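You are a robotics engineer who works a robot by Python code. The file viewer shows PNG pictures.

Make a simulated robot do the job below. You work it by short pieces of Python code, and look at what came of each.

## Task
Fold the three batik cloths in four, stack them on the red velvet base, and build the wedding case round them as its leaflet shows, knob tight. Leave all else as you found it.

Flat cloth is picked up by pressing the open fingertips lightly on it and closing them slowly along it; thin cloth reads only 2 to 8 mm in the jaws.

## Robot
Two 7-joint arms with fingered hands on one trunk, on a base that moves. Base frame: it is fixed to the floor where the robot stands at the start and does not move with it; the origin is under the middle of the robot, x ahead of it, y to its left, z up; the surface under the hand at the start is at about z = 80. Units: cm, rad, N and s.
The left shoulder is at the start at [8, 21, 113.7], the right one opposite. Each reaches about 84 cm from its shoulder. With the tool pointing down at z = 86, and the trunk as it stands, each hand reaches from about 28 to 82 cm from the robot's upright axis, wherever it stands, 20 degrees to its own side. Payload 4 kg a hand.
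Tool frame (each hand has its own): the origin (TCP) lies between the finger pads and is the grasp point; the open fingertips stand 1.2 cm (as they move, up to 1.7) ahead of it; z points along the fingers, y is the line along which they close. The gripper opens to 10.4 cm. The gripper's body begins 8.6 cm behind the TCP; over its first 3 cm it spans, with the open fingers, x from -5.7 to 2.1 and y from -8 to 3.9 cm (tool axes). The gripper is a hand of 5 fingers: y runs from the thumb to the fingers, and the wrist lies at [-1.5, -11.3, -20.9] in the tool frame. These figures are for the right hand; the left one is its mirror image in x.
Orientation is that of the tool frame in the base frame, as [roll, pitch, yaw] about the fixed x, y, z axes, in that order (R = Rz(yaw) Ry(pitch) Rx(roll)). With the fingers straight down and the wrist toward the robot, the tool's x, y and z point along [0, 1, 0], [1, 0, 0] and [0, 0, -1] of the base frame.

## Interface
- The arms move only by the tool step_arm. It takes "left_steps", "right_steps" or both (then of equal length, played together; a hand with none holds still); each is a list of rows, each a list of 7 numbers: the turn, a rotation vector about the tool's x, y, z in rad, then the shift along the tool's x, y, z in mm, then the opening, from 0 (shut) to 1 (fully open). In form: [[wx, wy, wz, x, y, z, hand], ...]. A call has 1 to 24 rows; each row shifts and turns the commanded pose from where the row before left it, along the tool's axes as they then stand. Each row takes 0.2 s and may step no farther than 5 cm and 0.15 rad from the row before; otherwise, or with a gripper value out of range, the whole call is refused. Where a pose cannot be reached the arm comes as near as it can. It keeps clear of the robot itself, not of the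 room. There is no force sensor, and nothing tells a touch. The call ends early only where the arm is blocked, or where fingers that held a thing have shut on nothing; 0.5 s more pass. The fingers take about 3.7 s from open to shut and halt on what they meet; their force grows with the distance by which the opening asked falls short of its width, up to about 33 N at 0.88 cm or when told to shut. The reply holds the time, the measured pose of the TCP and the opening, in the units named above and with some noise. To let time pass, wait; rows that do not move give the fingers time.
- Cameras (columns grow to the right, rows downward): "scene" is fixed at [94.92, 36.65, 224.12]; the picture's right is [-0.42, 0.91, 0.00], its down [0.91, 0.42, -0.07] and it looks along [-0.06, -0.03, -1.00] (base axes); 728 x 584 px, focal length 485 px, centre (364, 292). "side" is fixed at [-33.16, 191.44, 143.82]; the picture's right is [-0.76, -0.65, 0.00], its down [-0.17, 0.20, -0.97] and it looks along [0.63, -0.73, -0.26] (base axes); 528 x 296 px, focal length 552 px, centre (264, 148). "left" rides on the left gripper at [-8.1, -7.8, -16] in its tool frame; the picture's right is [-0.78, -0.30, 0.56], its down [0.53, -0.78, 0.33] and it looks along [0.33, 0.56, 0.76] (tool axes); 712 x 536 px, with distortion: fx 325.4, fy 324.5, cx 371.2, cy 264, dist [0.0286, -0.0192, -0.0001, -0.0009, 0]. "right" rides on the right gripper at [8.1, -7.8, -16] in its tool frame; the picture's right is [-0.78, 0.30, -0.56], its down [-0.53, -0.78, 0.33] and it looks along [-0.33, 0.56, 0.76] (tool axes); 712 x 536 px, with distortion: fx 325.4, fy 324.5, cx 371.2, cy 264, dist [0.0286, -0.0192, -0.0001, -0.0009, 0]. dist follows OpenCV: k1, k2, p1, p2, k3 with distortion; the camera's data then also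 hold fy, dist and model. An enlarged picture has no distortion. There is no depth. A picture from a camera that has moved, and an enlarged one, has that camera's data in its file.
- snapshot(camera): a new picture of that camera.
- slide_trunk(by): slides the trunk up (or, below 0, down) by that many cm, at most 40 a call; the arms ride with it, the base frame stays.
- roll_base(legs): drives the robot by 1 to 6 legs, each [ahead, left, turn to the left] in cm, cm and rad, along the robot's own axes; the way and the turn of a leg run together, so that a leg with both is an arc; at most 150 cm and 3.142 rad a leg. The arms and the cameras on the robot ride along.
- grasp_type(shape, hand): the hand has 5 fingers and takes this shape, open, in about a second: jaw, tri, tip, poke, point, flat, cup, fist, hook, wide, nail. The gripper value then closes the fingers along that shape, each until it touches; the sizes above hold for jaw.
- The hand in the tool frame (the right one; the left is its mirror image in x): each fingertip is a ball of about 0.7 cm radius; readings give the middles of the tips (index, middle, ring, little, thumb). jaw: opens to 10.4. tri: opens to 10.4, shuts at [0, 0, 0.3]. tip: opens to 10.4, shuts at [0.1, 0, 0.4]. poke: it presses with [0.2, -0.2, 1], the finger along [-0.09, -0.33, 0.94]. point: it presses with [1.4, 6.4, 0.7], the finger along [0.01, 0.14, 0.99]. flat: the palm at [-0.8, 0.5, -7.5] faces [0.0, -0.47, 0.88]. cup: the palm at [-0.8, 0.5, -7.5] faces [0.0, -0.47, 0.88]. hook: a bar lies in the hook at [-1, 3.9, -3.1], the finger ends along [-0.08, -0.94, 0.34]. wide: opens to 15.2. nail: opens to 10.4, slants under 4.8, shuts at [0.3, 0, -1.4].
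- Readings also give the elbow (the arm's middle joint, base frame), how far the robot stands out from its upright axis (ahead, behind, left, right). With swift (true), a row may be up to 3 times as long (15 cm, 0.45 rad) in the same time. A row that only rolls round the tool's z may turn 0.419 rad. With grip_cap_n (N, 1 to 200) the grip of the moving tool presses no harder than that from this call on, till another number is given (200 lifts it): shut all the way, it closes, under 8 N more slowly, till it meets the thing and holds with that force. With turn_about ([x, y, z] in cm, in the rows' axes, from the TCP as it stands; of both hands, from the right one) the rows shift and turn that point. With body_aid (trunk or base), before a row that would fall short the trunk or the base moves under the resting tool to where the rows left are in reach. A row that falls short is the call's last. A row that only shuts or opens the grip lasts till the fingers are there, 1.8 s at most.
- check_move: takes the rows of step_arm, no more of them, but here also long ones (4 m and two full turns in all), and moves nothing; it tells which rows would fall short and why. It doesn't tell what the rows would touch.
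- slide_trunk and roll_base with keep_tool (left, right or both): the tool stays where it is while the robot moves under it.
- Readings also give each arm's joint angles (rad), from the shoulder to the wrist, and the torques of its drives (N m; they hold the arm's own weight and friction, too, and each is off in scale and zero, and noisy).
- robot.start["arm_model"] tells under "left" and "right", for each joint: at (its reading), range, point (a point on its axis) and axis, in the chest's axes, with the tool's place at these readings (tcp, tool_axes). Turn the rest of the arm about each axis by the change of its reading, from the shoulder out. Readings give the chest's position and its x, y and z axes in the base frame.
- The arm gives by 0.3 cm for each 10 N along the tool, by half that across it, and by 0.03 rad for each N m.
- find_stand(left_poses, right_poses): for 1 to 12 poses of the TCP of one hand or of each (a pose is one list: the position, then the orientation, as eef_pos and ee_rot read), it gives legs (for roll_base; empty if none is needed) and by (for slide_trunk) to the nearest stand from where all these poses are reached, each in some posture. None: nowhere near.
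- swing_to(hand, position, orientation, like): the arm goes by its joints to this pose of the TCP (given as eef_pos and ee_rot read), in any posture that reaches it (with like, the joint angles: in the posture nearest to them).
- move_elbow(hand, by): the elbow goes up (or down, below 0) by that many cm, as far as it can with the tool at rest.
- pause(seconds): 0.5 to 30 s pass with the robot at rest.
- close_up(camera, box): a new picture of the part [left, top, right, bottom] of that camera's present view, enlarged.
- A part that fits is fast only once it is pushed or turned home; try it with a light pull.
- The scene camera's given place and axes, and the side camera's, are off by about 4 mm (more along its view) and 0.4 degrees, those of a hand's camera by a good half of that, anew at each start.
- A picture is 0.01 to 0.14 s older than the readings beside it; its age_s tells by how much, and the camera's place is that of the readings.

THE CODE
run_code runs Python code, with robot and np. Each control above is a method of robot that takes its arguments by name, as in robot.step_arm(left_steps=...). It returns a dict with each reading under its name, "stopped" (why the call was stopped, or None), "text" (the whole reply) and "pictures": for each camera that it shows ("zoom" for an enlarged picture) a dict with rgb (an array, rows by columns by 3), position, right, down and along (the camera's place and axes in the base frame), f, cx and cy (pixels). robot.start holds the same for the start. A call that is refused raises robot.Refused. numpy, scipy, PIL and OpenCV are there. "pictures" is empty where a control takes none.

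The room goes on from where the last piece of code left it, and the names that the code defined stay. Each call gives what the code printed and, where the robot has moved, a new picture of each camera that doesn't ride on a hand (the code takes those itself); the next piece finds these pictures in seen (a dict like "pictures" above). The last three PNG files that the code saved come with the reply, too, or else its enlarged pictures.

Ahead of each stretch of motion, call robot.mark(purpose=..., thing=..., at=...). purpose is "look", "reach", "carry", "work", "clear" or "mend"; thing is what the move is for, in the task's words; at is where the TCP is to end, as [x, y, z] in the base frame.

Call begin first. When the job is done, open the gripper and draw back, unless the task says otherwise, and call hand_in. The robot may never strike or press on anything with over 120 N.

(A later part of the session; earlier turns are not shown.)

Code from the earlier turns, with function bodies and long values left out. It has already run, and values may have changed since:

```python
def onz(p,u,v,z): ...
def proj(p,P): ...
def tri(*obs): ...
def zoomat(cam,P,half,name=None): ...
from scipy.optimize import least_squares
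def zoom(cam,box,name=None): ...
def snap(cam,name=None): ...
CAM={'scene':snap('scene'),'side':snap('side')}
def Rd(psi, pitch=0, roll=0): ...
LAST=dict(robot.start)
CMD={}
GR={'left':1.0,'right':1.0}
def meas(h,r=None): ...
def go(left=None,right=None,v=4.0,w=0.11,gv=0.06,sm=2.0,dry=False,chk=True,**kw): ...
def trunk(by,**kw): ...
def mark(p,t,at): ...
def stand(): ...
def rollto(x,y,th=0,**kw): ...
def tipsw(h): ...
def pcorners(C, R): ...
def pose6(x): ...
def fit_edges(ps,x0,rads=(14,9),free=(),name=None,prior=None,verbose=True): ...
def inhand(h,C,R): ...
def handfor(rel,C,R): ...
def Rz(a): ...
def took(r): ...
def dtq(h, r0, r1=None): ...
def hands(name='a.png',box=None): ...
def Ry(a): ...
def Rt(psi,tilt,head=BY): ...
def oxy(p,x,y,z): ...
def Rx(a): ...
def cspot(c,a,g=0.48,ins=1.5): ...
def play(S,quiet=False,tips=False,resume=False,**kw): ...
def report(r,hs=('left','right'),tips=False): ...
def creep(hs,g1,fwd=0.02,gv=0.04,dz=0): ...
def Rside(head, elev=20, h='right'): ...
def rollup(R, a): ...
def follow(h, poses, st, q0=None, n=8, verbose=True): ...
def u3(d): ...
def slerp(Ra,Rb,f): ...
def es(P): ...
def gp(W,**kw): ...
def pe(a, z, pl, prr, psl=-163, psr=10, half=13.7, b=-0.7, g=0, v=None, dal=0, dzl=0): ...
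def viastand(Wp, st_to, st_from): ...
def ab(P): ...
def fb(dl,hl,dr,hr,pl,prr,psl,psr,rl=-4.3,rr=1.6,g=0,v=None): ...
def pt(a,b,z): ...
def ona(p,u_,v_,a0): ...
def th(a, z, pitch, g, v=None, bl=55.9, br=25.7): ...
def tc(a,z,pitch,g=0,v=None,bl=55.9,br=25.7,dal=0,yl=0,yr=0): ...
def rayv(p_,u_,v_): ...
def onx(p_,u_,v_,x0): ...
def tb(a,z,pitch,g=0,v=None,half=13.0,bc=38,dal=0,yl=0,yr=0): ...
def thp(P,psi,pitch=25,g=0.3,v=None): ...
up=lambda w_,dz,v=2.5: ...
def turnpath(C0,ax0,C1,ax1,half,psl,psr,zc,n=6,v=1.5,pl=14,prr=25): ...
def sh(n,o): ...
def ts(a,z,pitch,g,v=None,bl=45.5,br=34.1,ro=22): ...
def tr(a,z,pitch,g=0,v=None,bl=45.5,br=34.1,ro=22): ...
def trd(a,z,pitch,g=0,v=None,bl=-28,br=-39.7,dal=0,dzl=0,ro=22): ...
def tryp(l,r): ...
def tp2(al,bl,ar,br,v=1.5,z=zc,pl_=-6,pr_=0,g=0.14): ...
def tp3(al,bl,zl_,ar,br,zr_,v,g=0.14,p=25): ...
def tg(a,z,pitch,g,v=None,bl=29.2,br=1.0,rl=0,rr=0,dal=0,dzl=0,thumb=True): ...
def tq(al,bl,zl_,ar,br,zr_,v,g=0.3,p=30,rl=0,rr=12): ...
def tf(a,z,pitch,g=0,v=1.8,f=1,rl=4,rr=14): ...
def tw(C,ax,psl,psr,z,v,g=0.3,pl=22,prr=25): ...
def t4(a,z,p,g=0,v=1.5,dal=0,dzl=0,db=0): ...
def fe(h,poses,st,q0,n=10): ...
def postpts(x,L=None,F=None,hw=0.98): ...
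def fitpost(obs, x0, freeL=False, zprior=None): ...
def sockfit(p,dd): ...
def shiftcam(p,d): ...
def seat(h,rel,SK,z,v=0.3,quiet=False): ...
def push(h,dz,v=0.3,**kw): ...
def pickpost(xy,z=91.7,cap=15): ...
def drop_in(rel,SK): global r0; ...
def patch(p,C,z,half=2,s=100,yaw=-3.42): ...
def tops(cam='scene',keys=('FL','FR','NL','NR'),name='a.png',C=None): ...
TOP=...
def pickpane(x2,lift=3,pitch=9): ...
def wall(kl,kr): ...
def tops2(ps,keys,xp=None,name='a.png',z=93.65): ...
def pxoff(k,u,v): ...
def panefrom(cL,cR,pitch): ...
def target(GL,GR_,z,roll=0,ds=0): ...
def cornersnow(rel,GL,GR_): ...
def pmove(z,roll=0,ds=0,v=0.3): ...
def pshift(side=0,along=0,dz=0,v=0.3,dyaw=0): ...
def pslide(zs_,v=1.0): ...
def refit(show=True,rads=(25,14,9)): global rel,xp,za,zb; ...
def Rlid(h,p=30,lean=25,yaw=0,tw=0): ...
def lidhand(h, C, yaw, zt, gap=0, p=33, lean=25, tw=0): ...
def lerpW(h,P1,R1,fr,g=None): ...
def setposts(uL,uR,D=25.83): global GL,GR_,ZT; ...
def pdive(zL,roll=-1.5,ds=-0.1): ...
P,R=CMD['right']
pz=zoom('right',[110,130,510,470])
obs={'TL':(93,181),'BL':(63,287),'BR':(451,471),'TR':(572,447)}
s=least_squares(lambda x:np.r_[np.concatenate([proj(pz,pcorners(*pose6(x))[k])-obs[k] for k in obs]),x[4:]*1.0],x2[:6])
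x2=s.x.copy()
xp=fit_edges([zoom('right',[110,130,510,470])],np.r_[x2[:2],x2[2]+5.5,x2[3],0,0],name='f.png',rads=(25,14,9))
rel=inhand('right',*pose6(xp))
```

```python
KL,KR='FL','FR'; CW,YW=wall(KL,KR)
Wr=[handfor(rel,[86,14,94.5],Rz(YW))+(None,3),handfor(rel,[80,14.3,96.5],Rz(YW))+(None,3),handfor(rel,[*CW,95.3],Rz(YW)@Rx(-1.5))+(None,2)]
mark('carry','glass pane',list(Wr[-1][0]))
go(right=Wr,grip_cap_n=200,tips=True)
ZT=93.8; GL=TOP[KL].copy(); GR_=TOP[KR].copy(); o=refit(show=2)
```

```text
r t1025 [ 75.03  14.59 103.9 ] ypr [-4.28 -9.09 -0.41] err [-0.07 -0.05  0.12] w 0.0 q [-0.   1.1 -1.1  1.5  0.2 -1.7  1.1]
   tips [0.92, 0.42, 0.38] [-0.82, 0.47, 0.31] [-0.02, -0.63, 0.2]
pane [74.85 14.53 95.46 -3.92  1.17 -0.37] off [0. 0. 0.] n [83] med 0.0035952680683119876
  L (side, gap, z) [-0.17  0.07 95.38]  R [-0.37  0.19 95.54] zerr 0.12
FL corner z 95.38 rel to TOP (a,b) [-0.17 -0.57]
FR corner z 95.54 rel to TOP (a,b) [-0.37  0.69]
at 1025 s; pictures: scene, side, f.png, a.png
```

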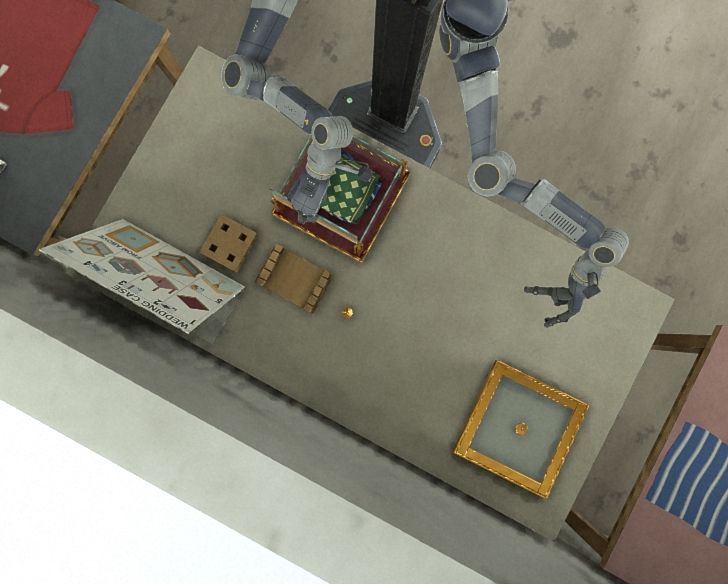

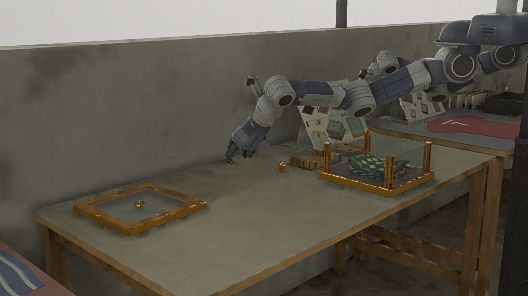

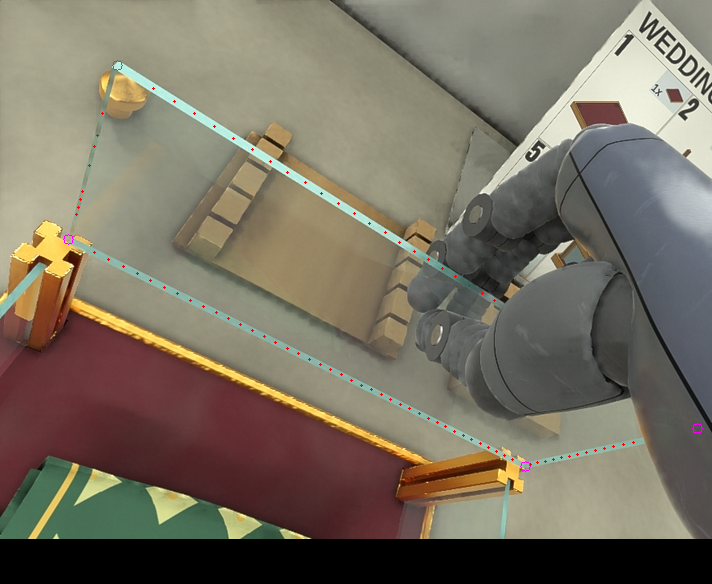

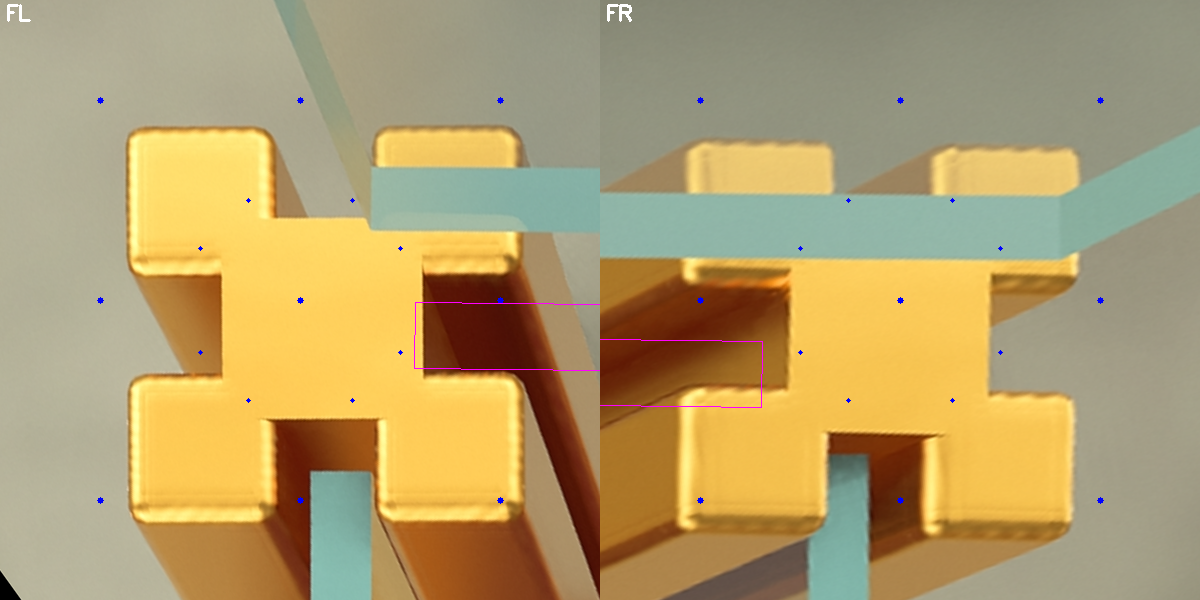

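```python
setposts((322,319),(290,333))
pmove(ZT+0.65,-1.7,-0.1,v=0.6); o=refit()
```

```text
d 25.9 ZT 93.87 [75.77 27.35] [74.14  1.57]
  L (side, gap, z) [-0.03  0.11 94.12]  R [ 0.01 -0.07 94.96] zerr 0.13
pane [74.92 14.4  94.56 -3.34 -0.07 -1.72] off [0. 0. 0.] n [78] med 0.003410395987671007
  L (side, gap, z) [-0.09  0.08 94.19]  R [ 0.03 -0.04 94.93] zerr 0.13
FL corner z 94.19 rel to TOP (a,b) [-0.22 -0.71]
FR corner z 94.93 rel to TOP (a,b) [-0.17  0.57]
at 1026 s; pictures: scene, side, a.png
```

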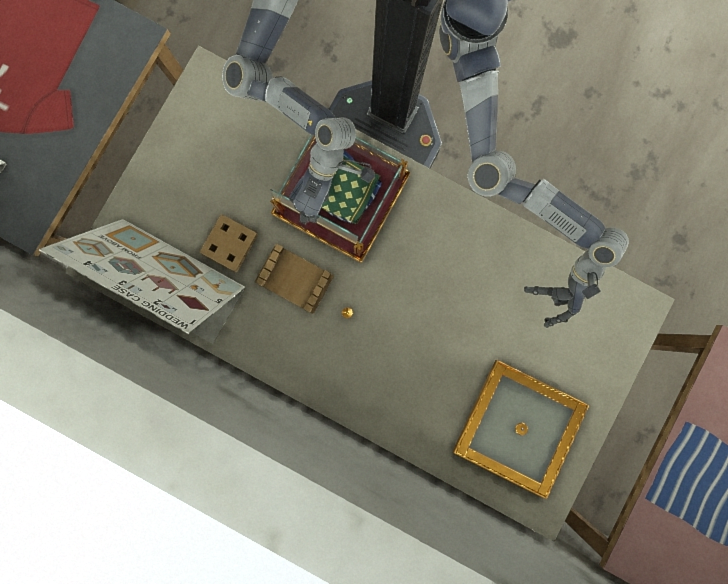

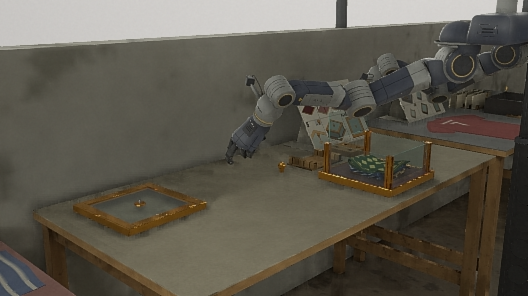

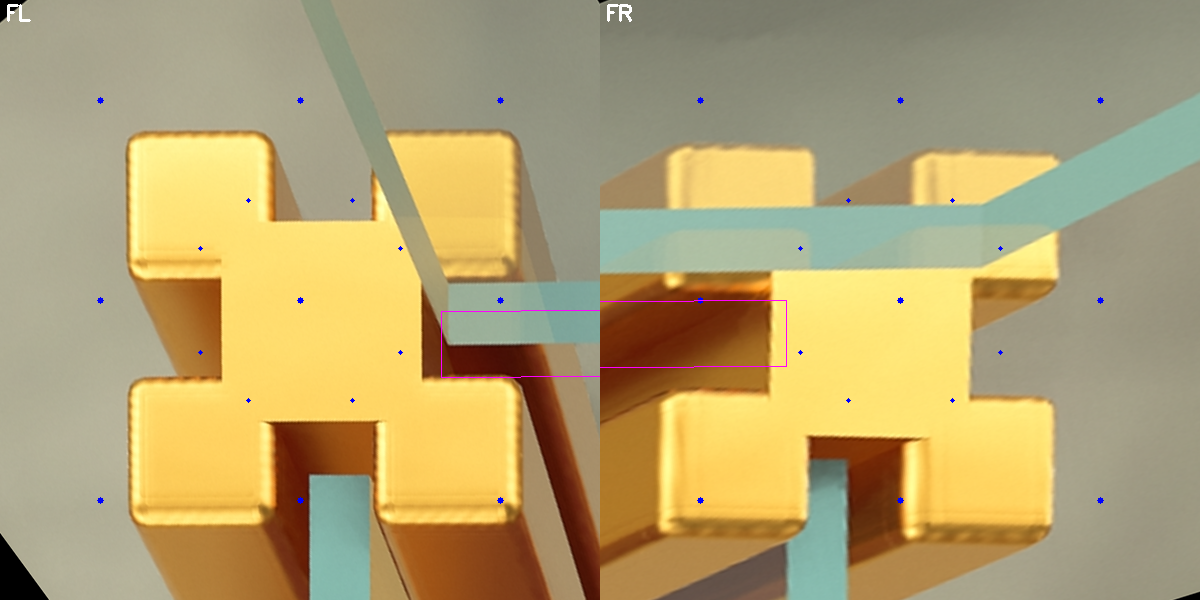

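```python
setposts((322,322),(271,337))
r0=dict(LAST); pshift(side=0.05,dz=-0.68); o=refit(show=False,rads=(14,9))
if o[0,2]<ZT-0.2 and abs(o[0,0])<0.15:
    o=pshift(along=0.17,side=-o[1,0]*0.5,dz=-0.08); o=refit(show=False,rads=(14,9))
    if abs(o[1,0])<0.09 and o[1,1]>0.02:
        r0=dict(LAST); pshift(dz=-0.6); print(dtq('right',r0))
o=refit(rads=(14,9))
```

```text
d 25.81 ZT 93.85 [75.8  27.36] [74.16  1.58]
  L (side, gap, z) [-0.03  0.06 93.42]  R [ 0.14 -0.02 94.14] zerr 0.03
pane [75.02 14.4  93.77 -3.38  0.02 -1.78] off [0. 0. 0.] n [77] med 0.003003430056166151
  L (side, gap, z) [-0.01  0.09 93.38]  R [ 0.1  -0.05 94.15] zerr 0.03
  L (side, gap, z) [-0.06 -0.06 93.35]  R [-0.    0.1  94.14] zerr 0.09
pane [74.95 14.57 93.76 -3.39  0.04 -1.96] off [0. 0. 0.] n [78] med 0.0028495399647303376
  L (side, gap, z) [-0.08 -0.07 93.33]  R [ 0.02  0.12 94.18] zerr 0.09
  L (side, gap, z) [-0.07 -0.05 92.7 ]  R [ 0.03  0.09 93.55] zerr 0.06
[-2.28 -2.    0.35]
pane [74.99 14.5  93.12 -3.95 -0.05 -2.15] off [0. 0. 0.] n [81] med 0.002741023789122424
  L (side, gap, z) [ 0.08 -0.   92.65]  R [-0.06  0.05 93.58] zerr 0.06
FL corner z 92.65 rel to TOP (a,b) [-0.02 -0.6 ]
FR corner z 93.58 rel to TOP (a,b) [-0.24  0.68]
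at 1028 s; pictures: scene, side, a.png
```

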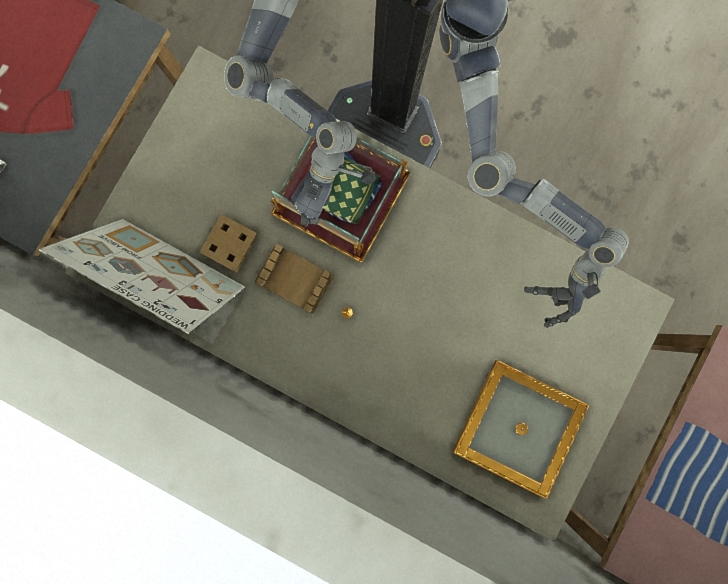

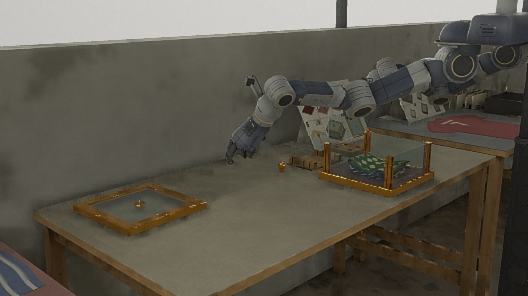

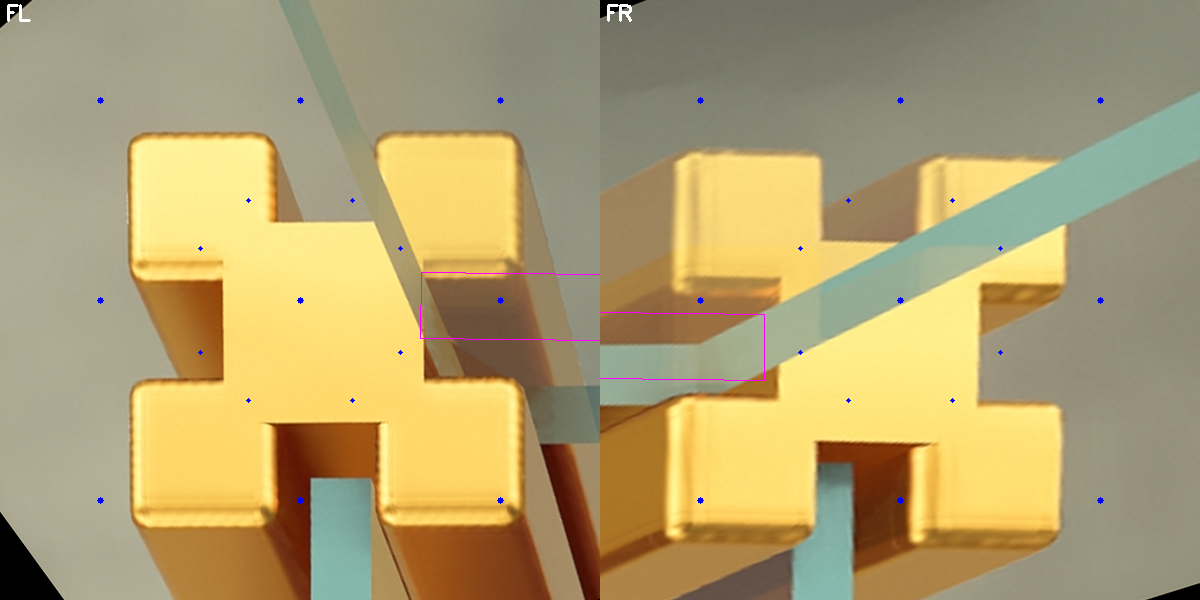

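```python
pslide([(92.3,0.3),(88,1.0)])
if abs(meas('right')[0][2]-CMD['right'][0][2])<0.3:
    pslide([(83.6,1.0),(82.7,0.4)])
snap('right'); zoom('right',[110,130,510,470],'f.png'); za=zoomat('right',[*TOP[KL],93.65],50); tops2([za],[KL],None,z=ZT)
```

```text
L (side, gap, z) [ 0.07  0.03 87.94]  R [-0.04 -0.   87.98] zerr 0.02
  F [-4.5 -2.5  1.3]
  L (side, gap, z) [-0.04 -0.05 82.82]  R [ 0.07  0.08 82.78] zerr 0.12
  F [-4.4 -2.7 -0.7]
at 1033 s; pictures: scene, side, f.png, a.png
```

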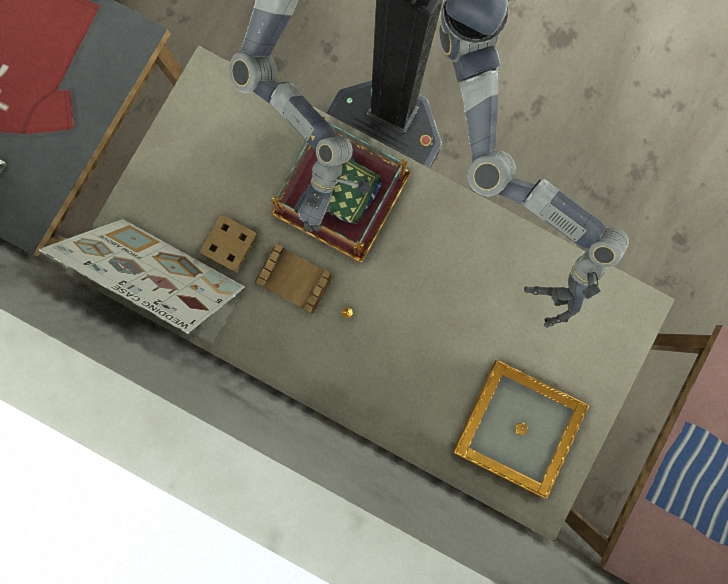

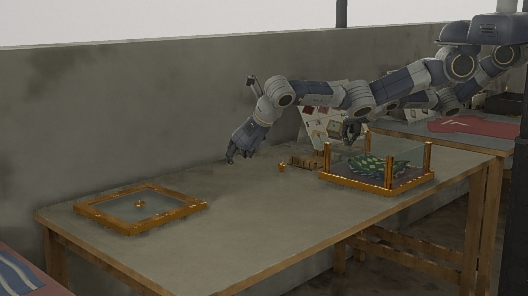

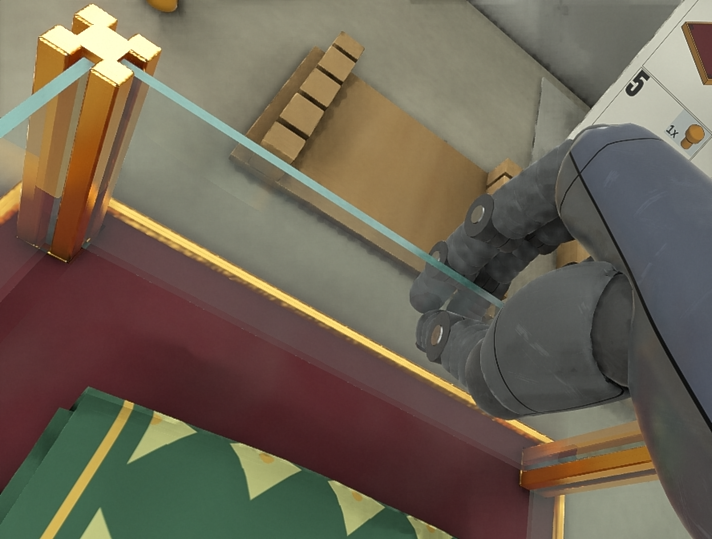

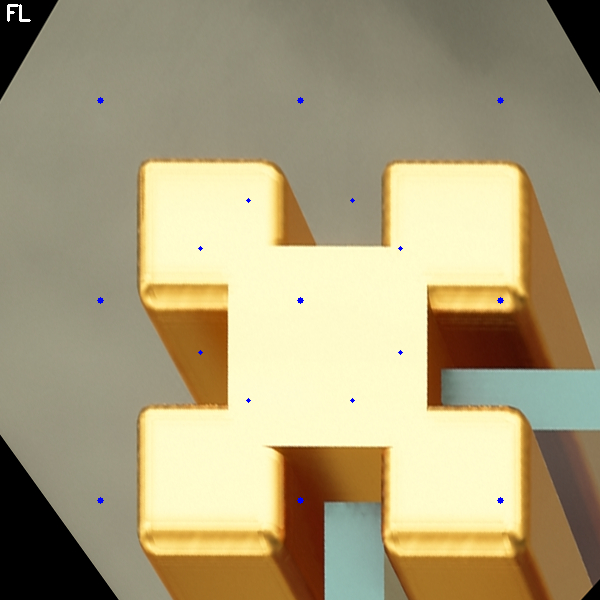

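```python
P,R=CMD['right']; mark('clear','glass pane',list(P+[0,0,9]))
go(right=[(P+[0,0,0.15],R,0.24)],sm=0,gv=0.1,chk=False,quiet=True)
go(right=[(P+[0,0,4],R,0.26,1.5),(P+[0,0,9],R,0.3,3)],sm=1)
tops(name='a.png')
snap('scene'); zb_=zoom('scene',[310,20,490,190],'b.png'); snap('side'); zc_=zoom('side',[0,190,200,296],'c.png')
```

```text
r t1036 [ 74.9   14.6  100.13] ypr [ -3.39 -10.52   0.41] err [-0.1   0.09  0.01] w 3.08 q [-0.   1.  -1.2  1.5  0.2 -1.6  1.2]
at 1036 s; pictures: scene, side, a.png, b.png, c.png
```

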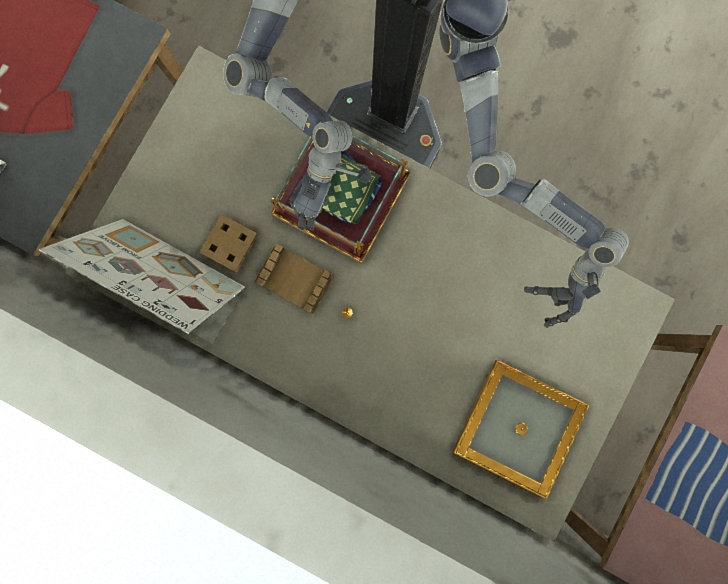

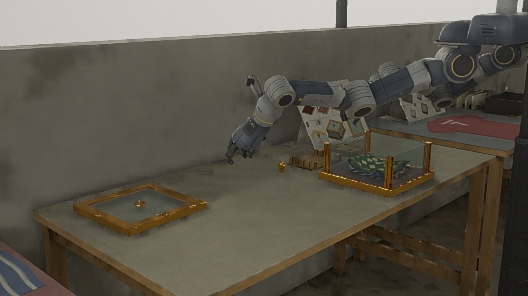

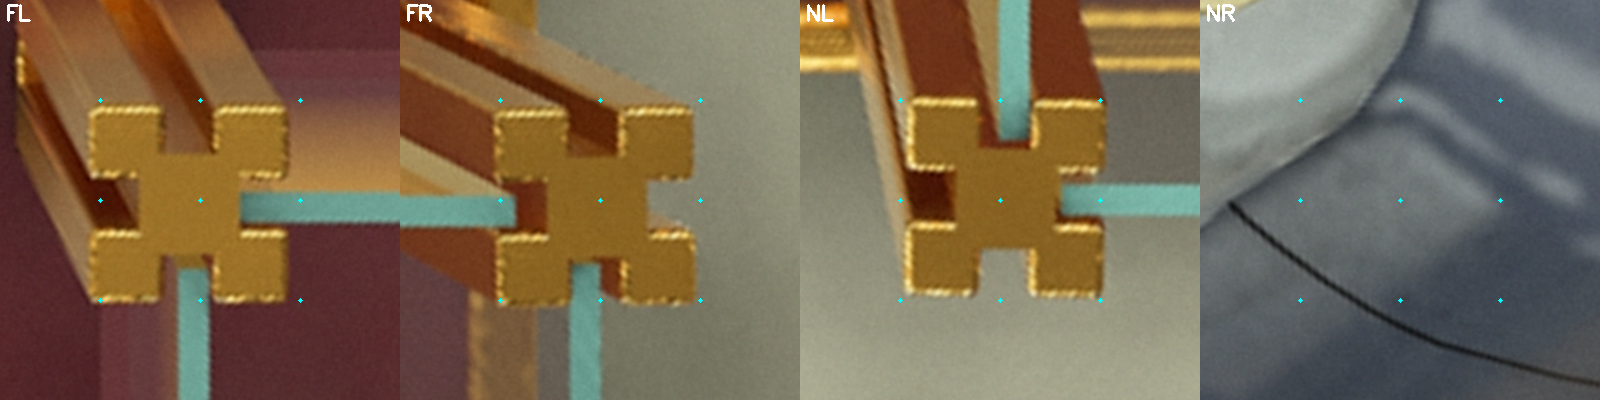

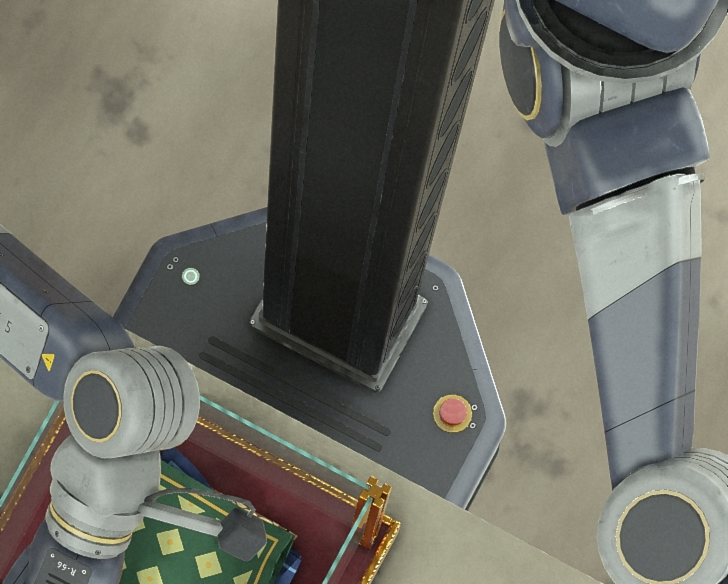

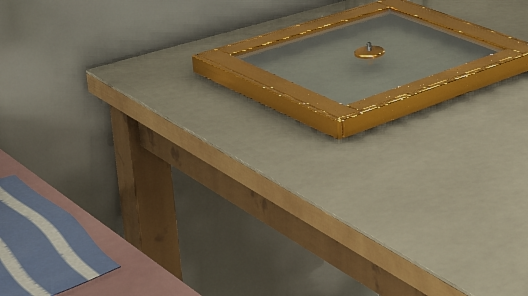

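```python
st=stand()
for z_ in(20,28):
    print(z_,[np.round(Rz(-st[2])@(onz(zb_,u,v,z_)-[st[0],st[1],0]),1)[:2] for u,v in[(505,425),(468,508),(457,270),(380,378),(262,318)]])
qr=np.array(LAST['right_joint angles']); ql=np.array(LAST['left_joint angles'])
LY=-1.3; LC=np.array([102.65,92.15]); stl=(27,86,0,120)
for h,q in(('left',ql),('right',qr)):
    Pp,Rp=lidhand(h,LC,LY,81.65,gap=2.5,lean=35,tw=0)
    pre=viastand((Pp+[-8,0,17],Rp),stl,st); print(h,'pre',pre[0])
    q1=fe(h,[CMD[h],pre],st,q,n=30)
    fe(h,[(Pp+[-8,0,17],Rp),(Pp+[0,0,4],Rp),(Pp,Rp),(Pp+[-6,0,16],Rp)],stl,q1)
```

```text
20 [array([-11.5,  23.9]), array([ 0.1, 24.8]), array([-26.4,   9.3]), array([-9.4,  7.3]), array([-9.2, -9.5])]
28 [array([-8.2, 24.2]), array([ 3., 25.]), array([-22.5,  10.1]), array([-6.2,  8.1]), array([-5.9, -7.9])]
left pre [ 87.78  26.64 102.19]
   [ 72.  76. 102.] err 0.0 mg 0.52 [ 0.8  1.2  0.9  0.7 -0.3 -1.5  0.3] elbow [ 51.  50. 115.]
   [ 88.  27. 102.] err 0.0 mg 0.61 [-0.5  0.9  0.9  1.3 -0.5 -1.4  1.2] elbow [ 49.  18. 108.]
   [ 94. 105. 102.] err 0.0 mg 0.49 [-0.5  1.1  0.8  1.4 -0.6 -1.5  1.1] elbow [ 57.  94. 104.]
   [102. 105.  89.] err 0.0 mg 0.78 [-0.3  1.   0.8  0.8 -0.6 -1.   1.3] elbow [ 59.  98. 104.]
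   [102. 105.  85.] err 0.0 mg 0.70 [-0.3  1.   0.8  0.7 -0.6 -0.9  1.3] elbow [ 58.  99. 103.]
   [ 96. 105. 101.] err 0.0 mg 0.55 [-0.4  1.1  0.8  1.3 -0.6 -1.5  1.2] elbow [ 58.  95. 105.]
right pre [ 85.75   0.68 102.19]
   [ 75.  15. 100.] err 0.0 mg 0.46 [ 0.   1.  -1.2  1.5  0.2 -1.5  1.2] elbow [ 51. -13. 109.]
   [ 86.   1. 102.] err 0.0 mg 0.46 [ 0.1  0.9 -0.6  1.3  0.1 -1.5  2.1] elbow [ 49. -14. 106.]
   [ 93.  79. 102.] err 0.0 mg 0.33 [ 0.1  1.  -0.6  1.3  0.2 -1.7  2.1] elbow [ 60.  62. 103.]
   [101.  79.  89.] err 0.0 mg 0.72 [-0.   1.  -0.6  0.8  0.2 -1.2  2.1] elbow [ 60.  65. 103.]
   [101.  79.  85.] err 0.0 mg 0.64 [-0.   1.  -0.6  0.7  0.1 -1.1  2.1] elbow [ 59.  65. 102.]
   [ 95.  79. 101.] err 0.0 mg 0.41 [ 0.1  1.  -0.6  1.2  0.2 -1.6  2.1] elbow [ 60.  63. 103.]
at 1036 s; pictures: none, as the robot has not moved
```

```python
mark('reach','lid',[94,79,102])
for h in('left','right'):
    took(robot.grasp_type(shape='jaw',hand=h)); GR[h]=1
print(LAST['left_fingertips'],LAST['right_fingertips'])
for h in('left','right'):
    print(h,np.round((Rlid(h,36,27,0,4)@np.array(LAST[h+'_fingertips']).T).T,2).tolist())
stl=(30,85.5,0,121)
for h,q in(('left',ql),('right',qr)):
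    Pp,Rp=lidhand(h,LC,LY,81.5,gap=2.5,lean=27,p=36,tw=4)
    pre=viastand((Pp+[-7,0,17],Rp),stl,st); print(h,'pre',pre[0])
    q1=fe(h,[CMD[h],pre],st,q,n=30)
    fe(h,[(Pp+[-7,0,12],Rp),(Pp+[0,0,4],Rp),(Pp,Rp),(Pp+[-6,0,16],Rp)],stl,q1)
```

```text
[[-0.67, 5.82, 0.26], [0.99, 5.87, 0.39], [2.63, 6.02, 0.02], [4.34, 5.57, -1.93], [0.03, -5.95, 0.18]] [[0.74, 5.77, 0.32], [-1.13, 5.78, 0.4], [-2.7, 5.11, 0.12], [-4.33, 5.0, -1.65], [0.05, -5.98, 0.19]]
left [[1.92, 4.7, -2.93], [0.51, 4.57, -3.8], [-1.07, 4.8, -4.36], [-3.48, 5.41, -3.5], [-1.2, -5.02, 2.97]]
right [[2.0, -4.63, -2.92], [0.37, -4.48, -3.83], [-1.28, -3.98, -3.99], [-3.47, -4.78, -3.39], [-1.13, 5.04, 3.02]]
left pre [ 86.53  27.35 102.38]
   [ 72.  76. 102.] err 0.0 mg 0.52 [ 0.8  1.2  0.9  0.7 -0.3 -1.5  0.3] elbow [ 51.  50. 115.]
   [ 87.  27. 102.] err 0.0 mg 0.46 [-0.4  1.   0.8  1.3 -0.6 -1.6  1.2] elbow [ 50.  19. 109.]
   [ 96. 105.  97.] err 0.0 mg 0.45 [-0.4  1.   0.8  1.3 -0.6 -1.6  1.2] elbow [ 60.  95. 104.]
   [103. 105.  89.] err 0.0 mg 0.77 [-0.3  1.1  0.8  0.8 -0.6 -1.2  1.3] elbow [ 62.  98. 105.]
   [103. 105.  85.] err 0.0 mg 0.70 [-0.3  1.   0.8  0.7 -0.6 -1.1  1.3] elbow [ 62.  99. 104.]
   [ 97. 105. 101.] err 0.0 mg 0.40 [-0.4  1.1  0.8  1.2 -0.6 -1.6  1.2] elbow [ 62.  95. 107.]
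right pre [ 84.48   1.08 102.38]
   [ 75.  15. 100.] err 0.0 mg 0.46 [ 0.   1.  -1.2  1.5  0.2 -1.5  1.2] elbow [ 51. -13. 109.]
   [ 84.   1. 102.] err 0.0 mg 0.33 [ 0.   0.9 -0.6  1.2  0.2 -1.7  2.1] elbow [ 50. -14. 107.]
   [95. 79. 97.] err 0.0 mg 0.33 [ 0.   0.9 -0.6  1.2  0.2 -1.7  2.1] elbow [ 61.  62. 102.]
   [102.  79.  89.] err 0.0 mg 0.72 [-0.   1.  -0.6  0.8  0.2 -1.3  2.1] elbow [ 63.  64. 104.]
   [102.  79.  85.] err 0.0 mg 0.64 [-0.1  1.  -0.6  0.7  0.2 -1.2  2.1] elbow [ 62.  65. 103.]
   [ 96.  79. 101.] err 0.0 mg 0.28 [ 0.   1.1 -0.5  1.2  0.2 -1.7  2.1] elbow [ 63.  63. 105.]
at 1038 s; pictures: scene, side
```

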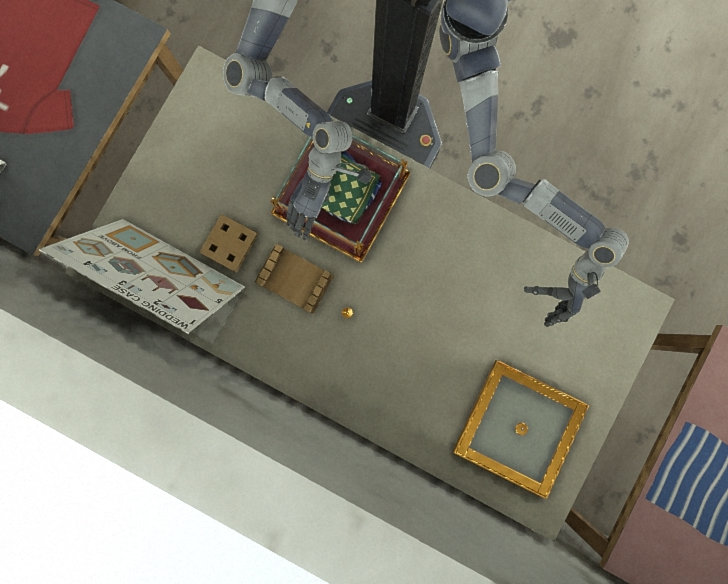

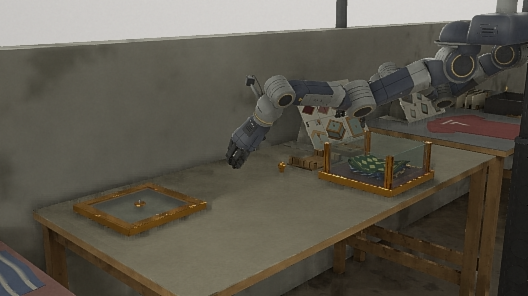

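```python
LK=dict(lean=27,p=36,tw=4)
pre={h:viastand((lidhand(h,LC,LY,81.5,gap=2.5,**LK)[0]+[-7,0,17],lidhand(h,LC,LY,81.5,gap=2.5,**LK)[1]),stl,st) for h in('left','right')}
go(left=lerpW('left',*pre['left'],[0.5,1.0],1.0),right=[lerpW('right',*pre['right'],[0.5])[0][:2]+(0.9,),pre['right']+(1.0,)],w=0.12,tips=True)
rollto(30,85.5,0)
hands('a.png')
```

```text
l t1042 [ 86.5   27.37 102.39] ypr [ 71.34  31.38 -32.39] err [-0.03  0.02  0.01] w 10.4 q [-0.4  1.   0.8  1.3 -0.6 -1.6  1.2]
   tips [-0.67, 5.82, 0.26] [0.99, 5.87, 0.39] [0.03, -5.95, 0.18]
r t1042 [ 84.37   1.14 102.38] ypr [-80.42  31.6   31.98] err [-0.11  0.06  0.  ] w 10.08 q [ 0.   0.9 -0.6  1.3  0.2 -1.7  2.2]
   tips [0.66, 5.7, 0.24] [-1.0, 5.89, 0.4] [0.05, -5.98, 0.19]
base [ 29.2   85.34   0.94 126.07] None
at 1047 s; pictures: scene, side, a.png
```

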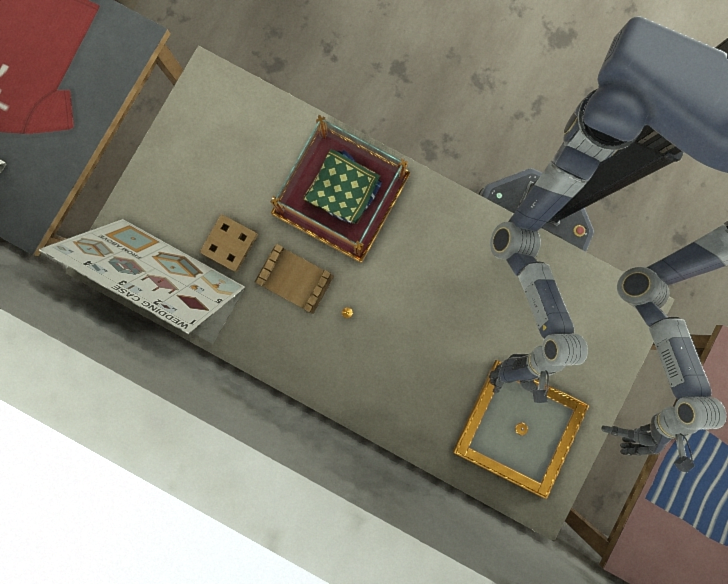

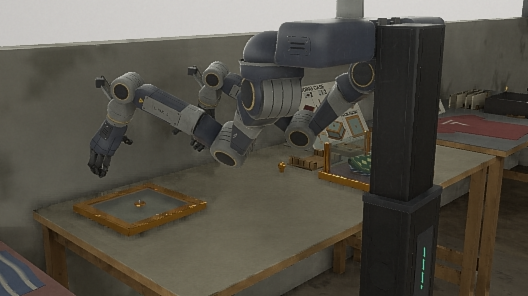

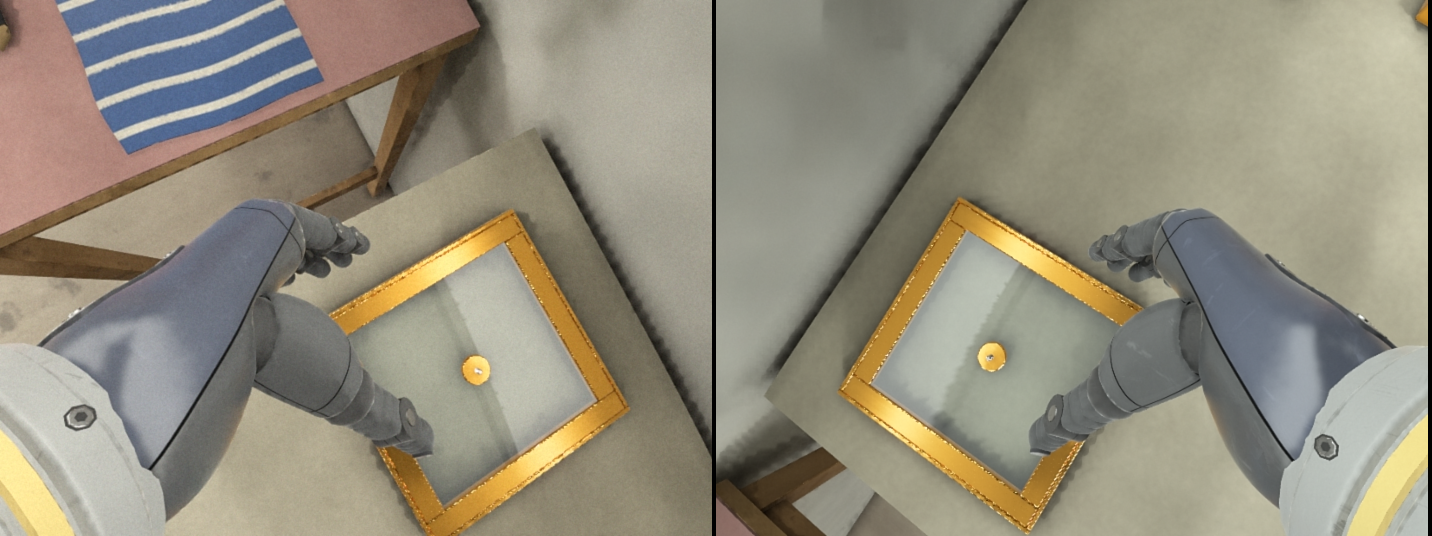

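```python
pl=CAM['left']; pr=CAM['right']
for nm,p,uvs in(('L',pl,[(514,210),(629,408),(505,243),(597,400),(444,510),(476,370)]),('R',pr,[(245,199),(122,391),(313,532),(251,232),(156,386),(306,491),(275,357)])):
    print(nm,[np.round(onz(p,u,v,82.3)[:2],2).tolist() for u,v in uvs])
print(tri([(pl,514,210),(pr,122,391)]) if True else '', tri([(pl,629,408),(pr,245,199)]), tri([(pl,476,370),(pr,275,357)]))
print(LAST['right_fingertips'])
```

```text
Traceback (most recent call last):
  File "code386", line 2, in <module>
    pl=CAM['left']; pr=CAM['right']
       ~~~^^^^^^^^
KeyError: 'left'
at 1047 s; pictures: none, as the robot has not moved
```

```python
pl=snap('left'); pr=snap('right')
for nm,p,uvs in(('L',pl,[(514,210),(629,408),(505,243),(597,400),(444,510),(476,370)]),('R',pr,[(245,199),(122,391),(313,532),(251,232),(156,386),(306,491),(275,357)])):
    print(nm,[np.round(onz(p,u,v,82.3)[:2],2).tolist() for u,v in uvs])
print(LAST['right_fingertips'])
```

```text
L [[118.2, 106.4], [117.5, 77.32], [114.81, 103.4], [114.36, 80.55], [91.12, 80.86], [103.0, 92.12]]
R [[116.54, 77.28], [117.67, 106.34], [88.29, 106.93], [113.58, 80.56], [114.06, 103.38], [91.33, 103.52], [102.67, 92.32]]
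[[0.66, 5.7, 0.24], [-1.0, 5.89, 0.4], [-2.74, 5.9, 0.01], [-4.26, 5.68, -1.87], [0.05, -5.98, 0.19]]
at 1047 s; pictures: none, as the robot has not moved
```

```python
LC=np.array([102.8,92.1]); LY=-1.2
mark('reach','lid',list(lidhand('right',LC,LY,81.5,gap=0,**LK)[0]))
trunk(-6)
W={h:[lidhand(h,LC+[-1.5,0],LY,87,gap=2.0,**LK)+(1.0,3),lidhand(h,LC,LY,82.3,gap=1.0,**LK)+(1.0,1.5),lidhand(h,LC,LY,81.55,gap=0.6,**LK)+(1.0,0.6)] for h in('left','right')}
go(left=W['left'],right=W['right'],sm=1)
hands('a.png'); print(np.round(tipsw('left'),2),np.round(tipsw('right'),2))
```

```text
chest [29.5, 85.5, 120.09] None
l t1051 [102.62 103.24  85.34] ypr [ 74.87  31.49 -32.01] err [ 0.01 -0.14 -0.09] w 10.4 q [-0.3  1.1  0.8  0.7 -0.6 -1.1  1.4]
r t1051 [102.15  80.82  85.32] ypr [-76.9   31.39  32.18] err [ 0.01 -0.02 -0.11] w 10.08 q [-0.1  1.  -0.5  0.6  0.2 -1.2  2.1]
[[104.61 107.91  82.41]
 [103.2  107.81  81.54]
 [101.62 108.06  80.99]
 [ 99.23 108.72  81.86]
 [101.34  98.24  88.3 ]] [[103.94  76.16  82.48]
 [102.57  76.22  81.51]
 [100.87  76.13  80.99]
 [ 98.69  75.4   81.78]
 [101.12  85.89  88.32]]
at 1051 s; pictures: scene, side, a.png
```

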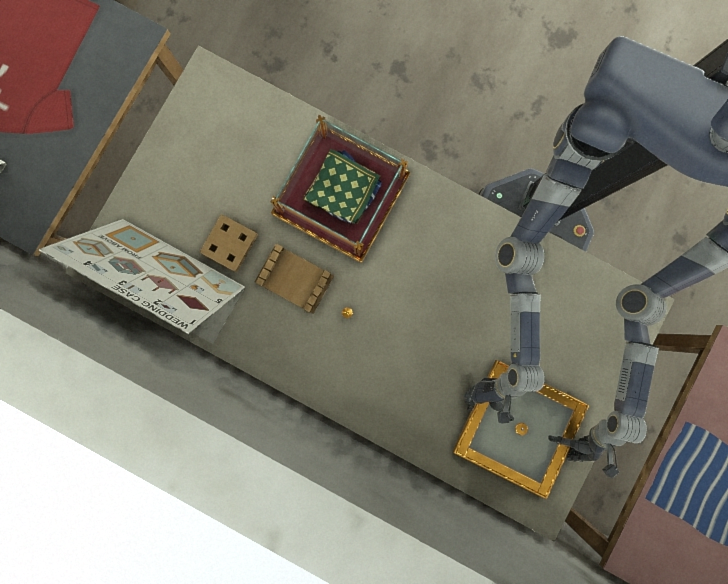

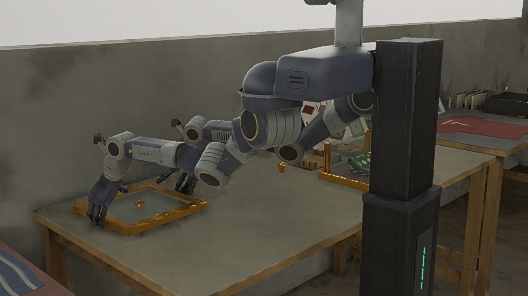

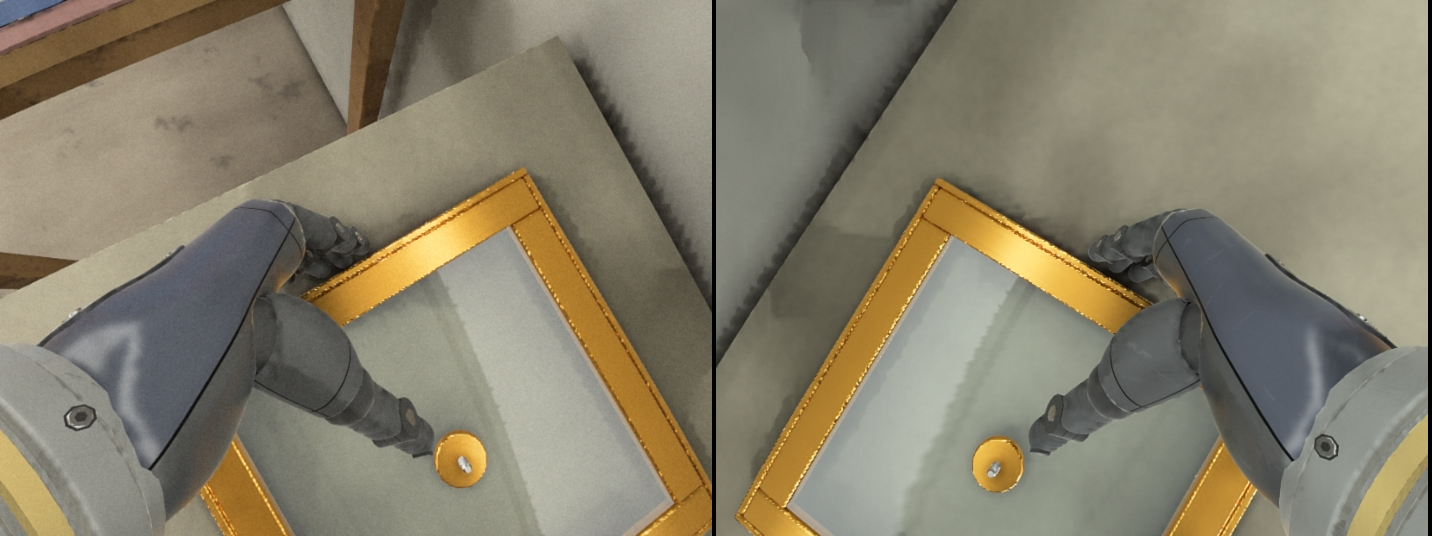

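```python
rL0=dict(LAST)
def lidstate():
    for h in('left','right'):
        print(h,'F',np.round(dtq(h,rL0),1),'err',np.round(meas(h)[0]-CMD[h][0],2),'tips',np.round(tipsw(h)[:4],2).tolist())
W={h:[lidhand(h,LC,LY,81.6,gap=-0.7,**LK)+(1.0,0.3)] for h in('left','right')}
go(left=W['left'],right=W['right'],sm=0,quiet=True,grip_cap_n=200); lidstate()
```

```text
left F [ 1.2 -6.5 -0.4] err [-0.03  0.3  -0.03] tips [[104.54, 107.33, 82.42], [103.09, 107.37, 81.49], [101.46, 107.46, 81.07], [99.19, 107.88, 81.99]]
right F [-0.1  7.1 -1.2] err [ 0.03 -0.45 -0.13] tips [[104.03, 76.78, 82.39], [102.5, 76.73, 81.47], [100.81, 76.78, 80.9], [98.69, 76.26, 81.87]]
at 1052 s; pictures: scene, side
```

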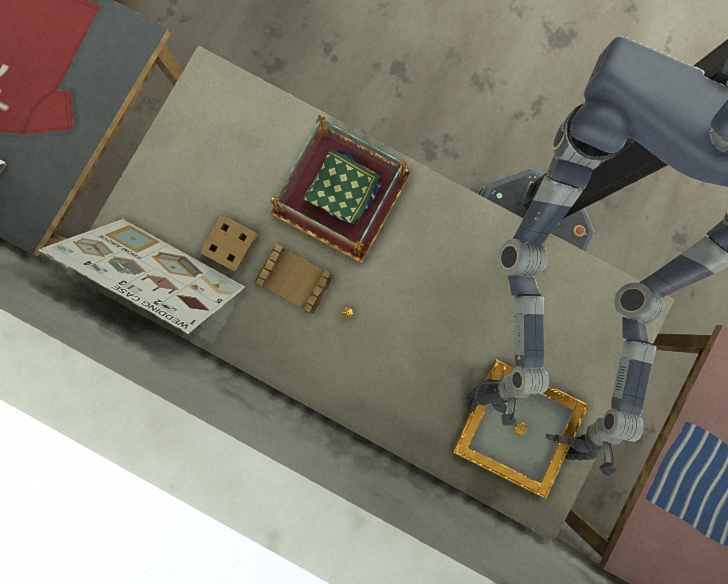

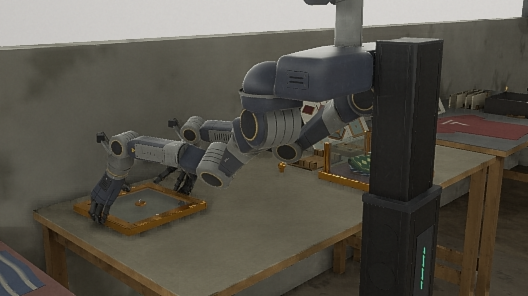

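```python
W={h:[lidhand(h,LC,LY,81.68+(0.08 if h=='right' else 0),gap=-1.7,**LK)+(1.0,0.3)] for h in('left','right')}
go(left=W['left'],right=W['right'],sm=0,quiet=True,chk=False); lidstate()
F=abs(dtq('left',rL0)[1]); rL1=dict(LAST)
if F>12:
    mark('carry','lid',list(CMD['right'][0]+[0,0,1.5]))
    go(left=[(CMD['left'][0]+[0,0,1.5],None,None,0.4)],right=[(CMD['right'][0]+[0,0,1.5],None,None,0.4)],sm=0,quiet=True,chk=False); lidstate()
snap('side'); zoomat('side',[102.8,92.1,83],75,'b.png'); ps=hands('a.png')
```

```text
left F [  0.6 -18.3   0.5] err [ 0.03  1.05 -0.06] tips [[104.51, 106.38, 82.78], [103.16, 107.26, 81.57], [101.44, 107.42, 81.08], [99.2, 107.67, 82.14]]
right F [-0.  19.2  0.2] err [ 0.08 -1.23 -0.33] tips [[103.93, 76.73, 82.4], [102.52, 76.87, 81.53], [100.86, 76.82, 81.14], [98.71, 76.43, 81.96]]
left F [  2.  -20.9   0.8] err [-0.02  1.26 -0.07] tips [[104.54, 107.01, 84.24], [103.13, 107.38, 83.14], [101.52, 107.34, 82.77], [99.15, 107.91, 83.68]]
right F [-0.  22.7  2.1] err [ 0.05 -1.44 -0.4 ] tips [[103.98, 76.88, 83.87], [102.54, 76.89, 82.99], [100.84, 76.92, 82.58], [98.66, 76.22, 83.42]]
at 1056 s; pictures: scene, side, b.png, a.png
```

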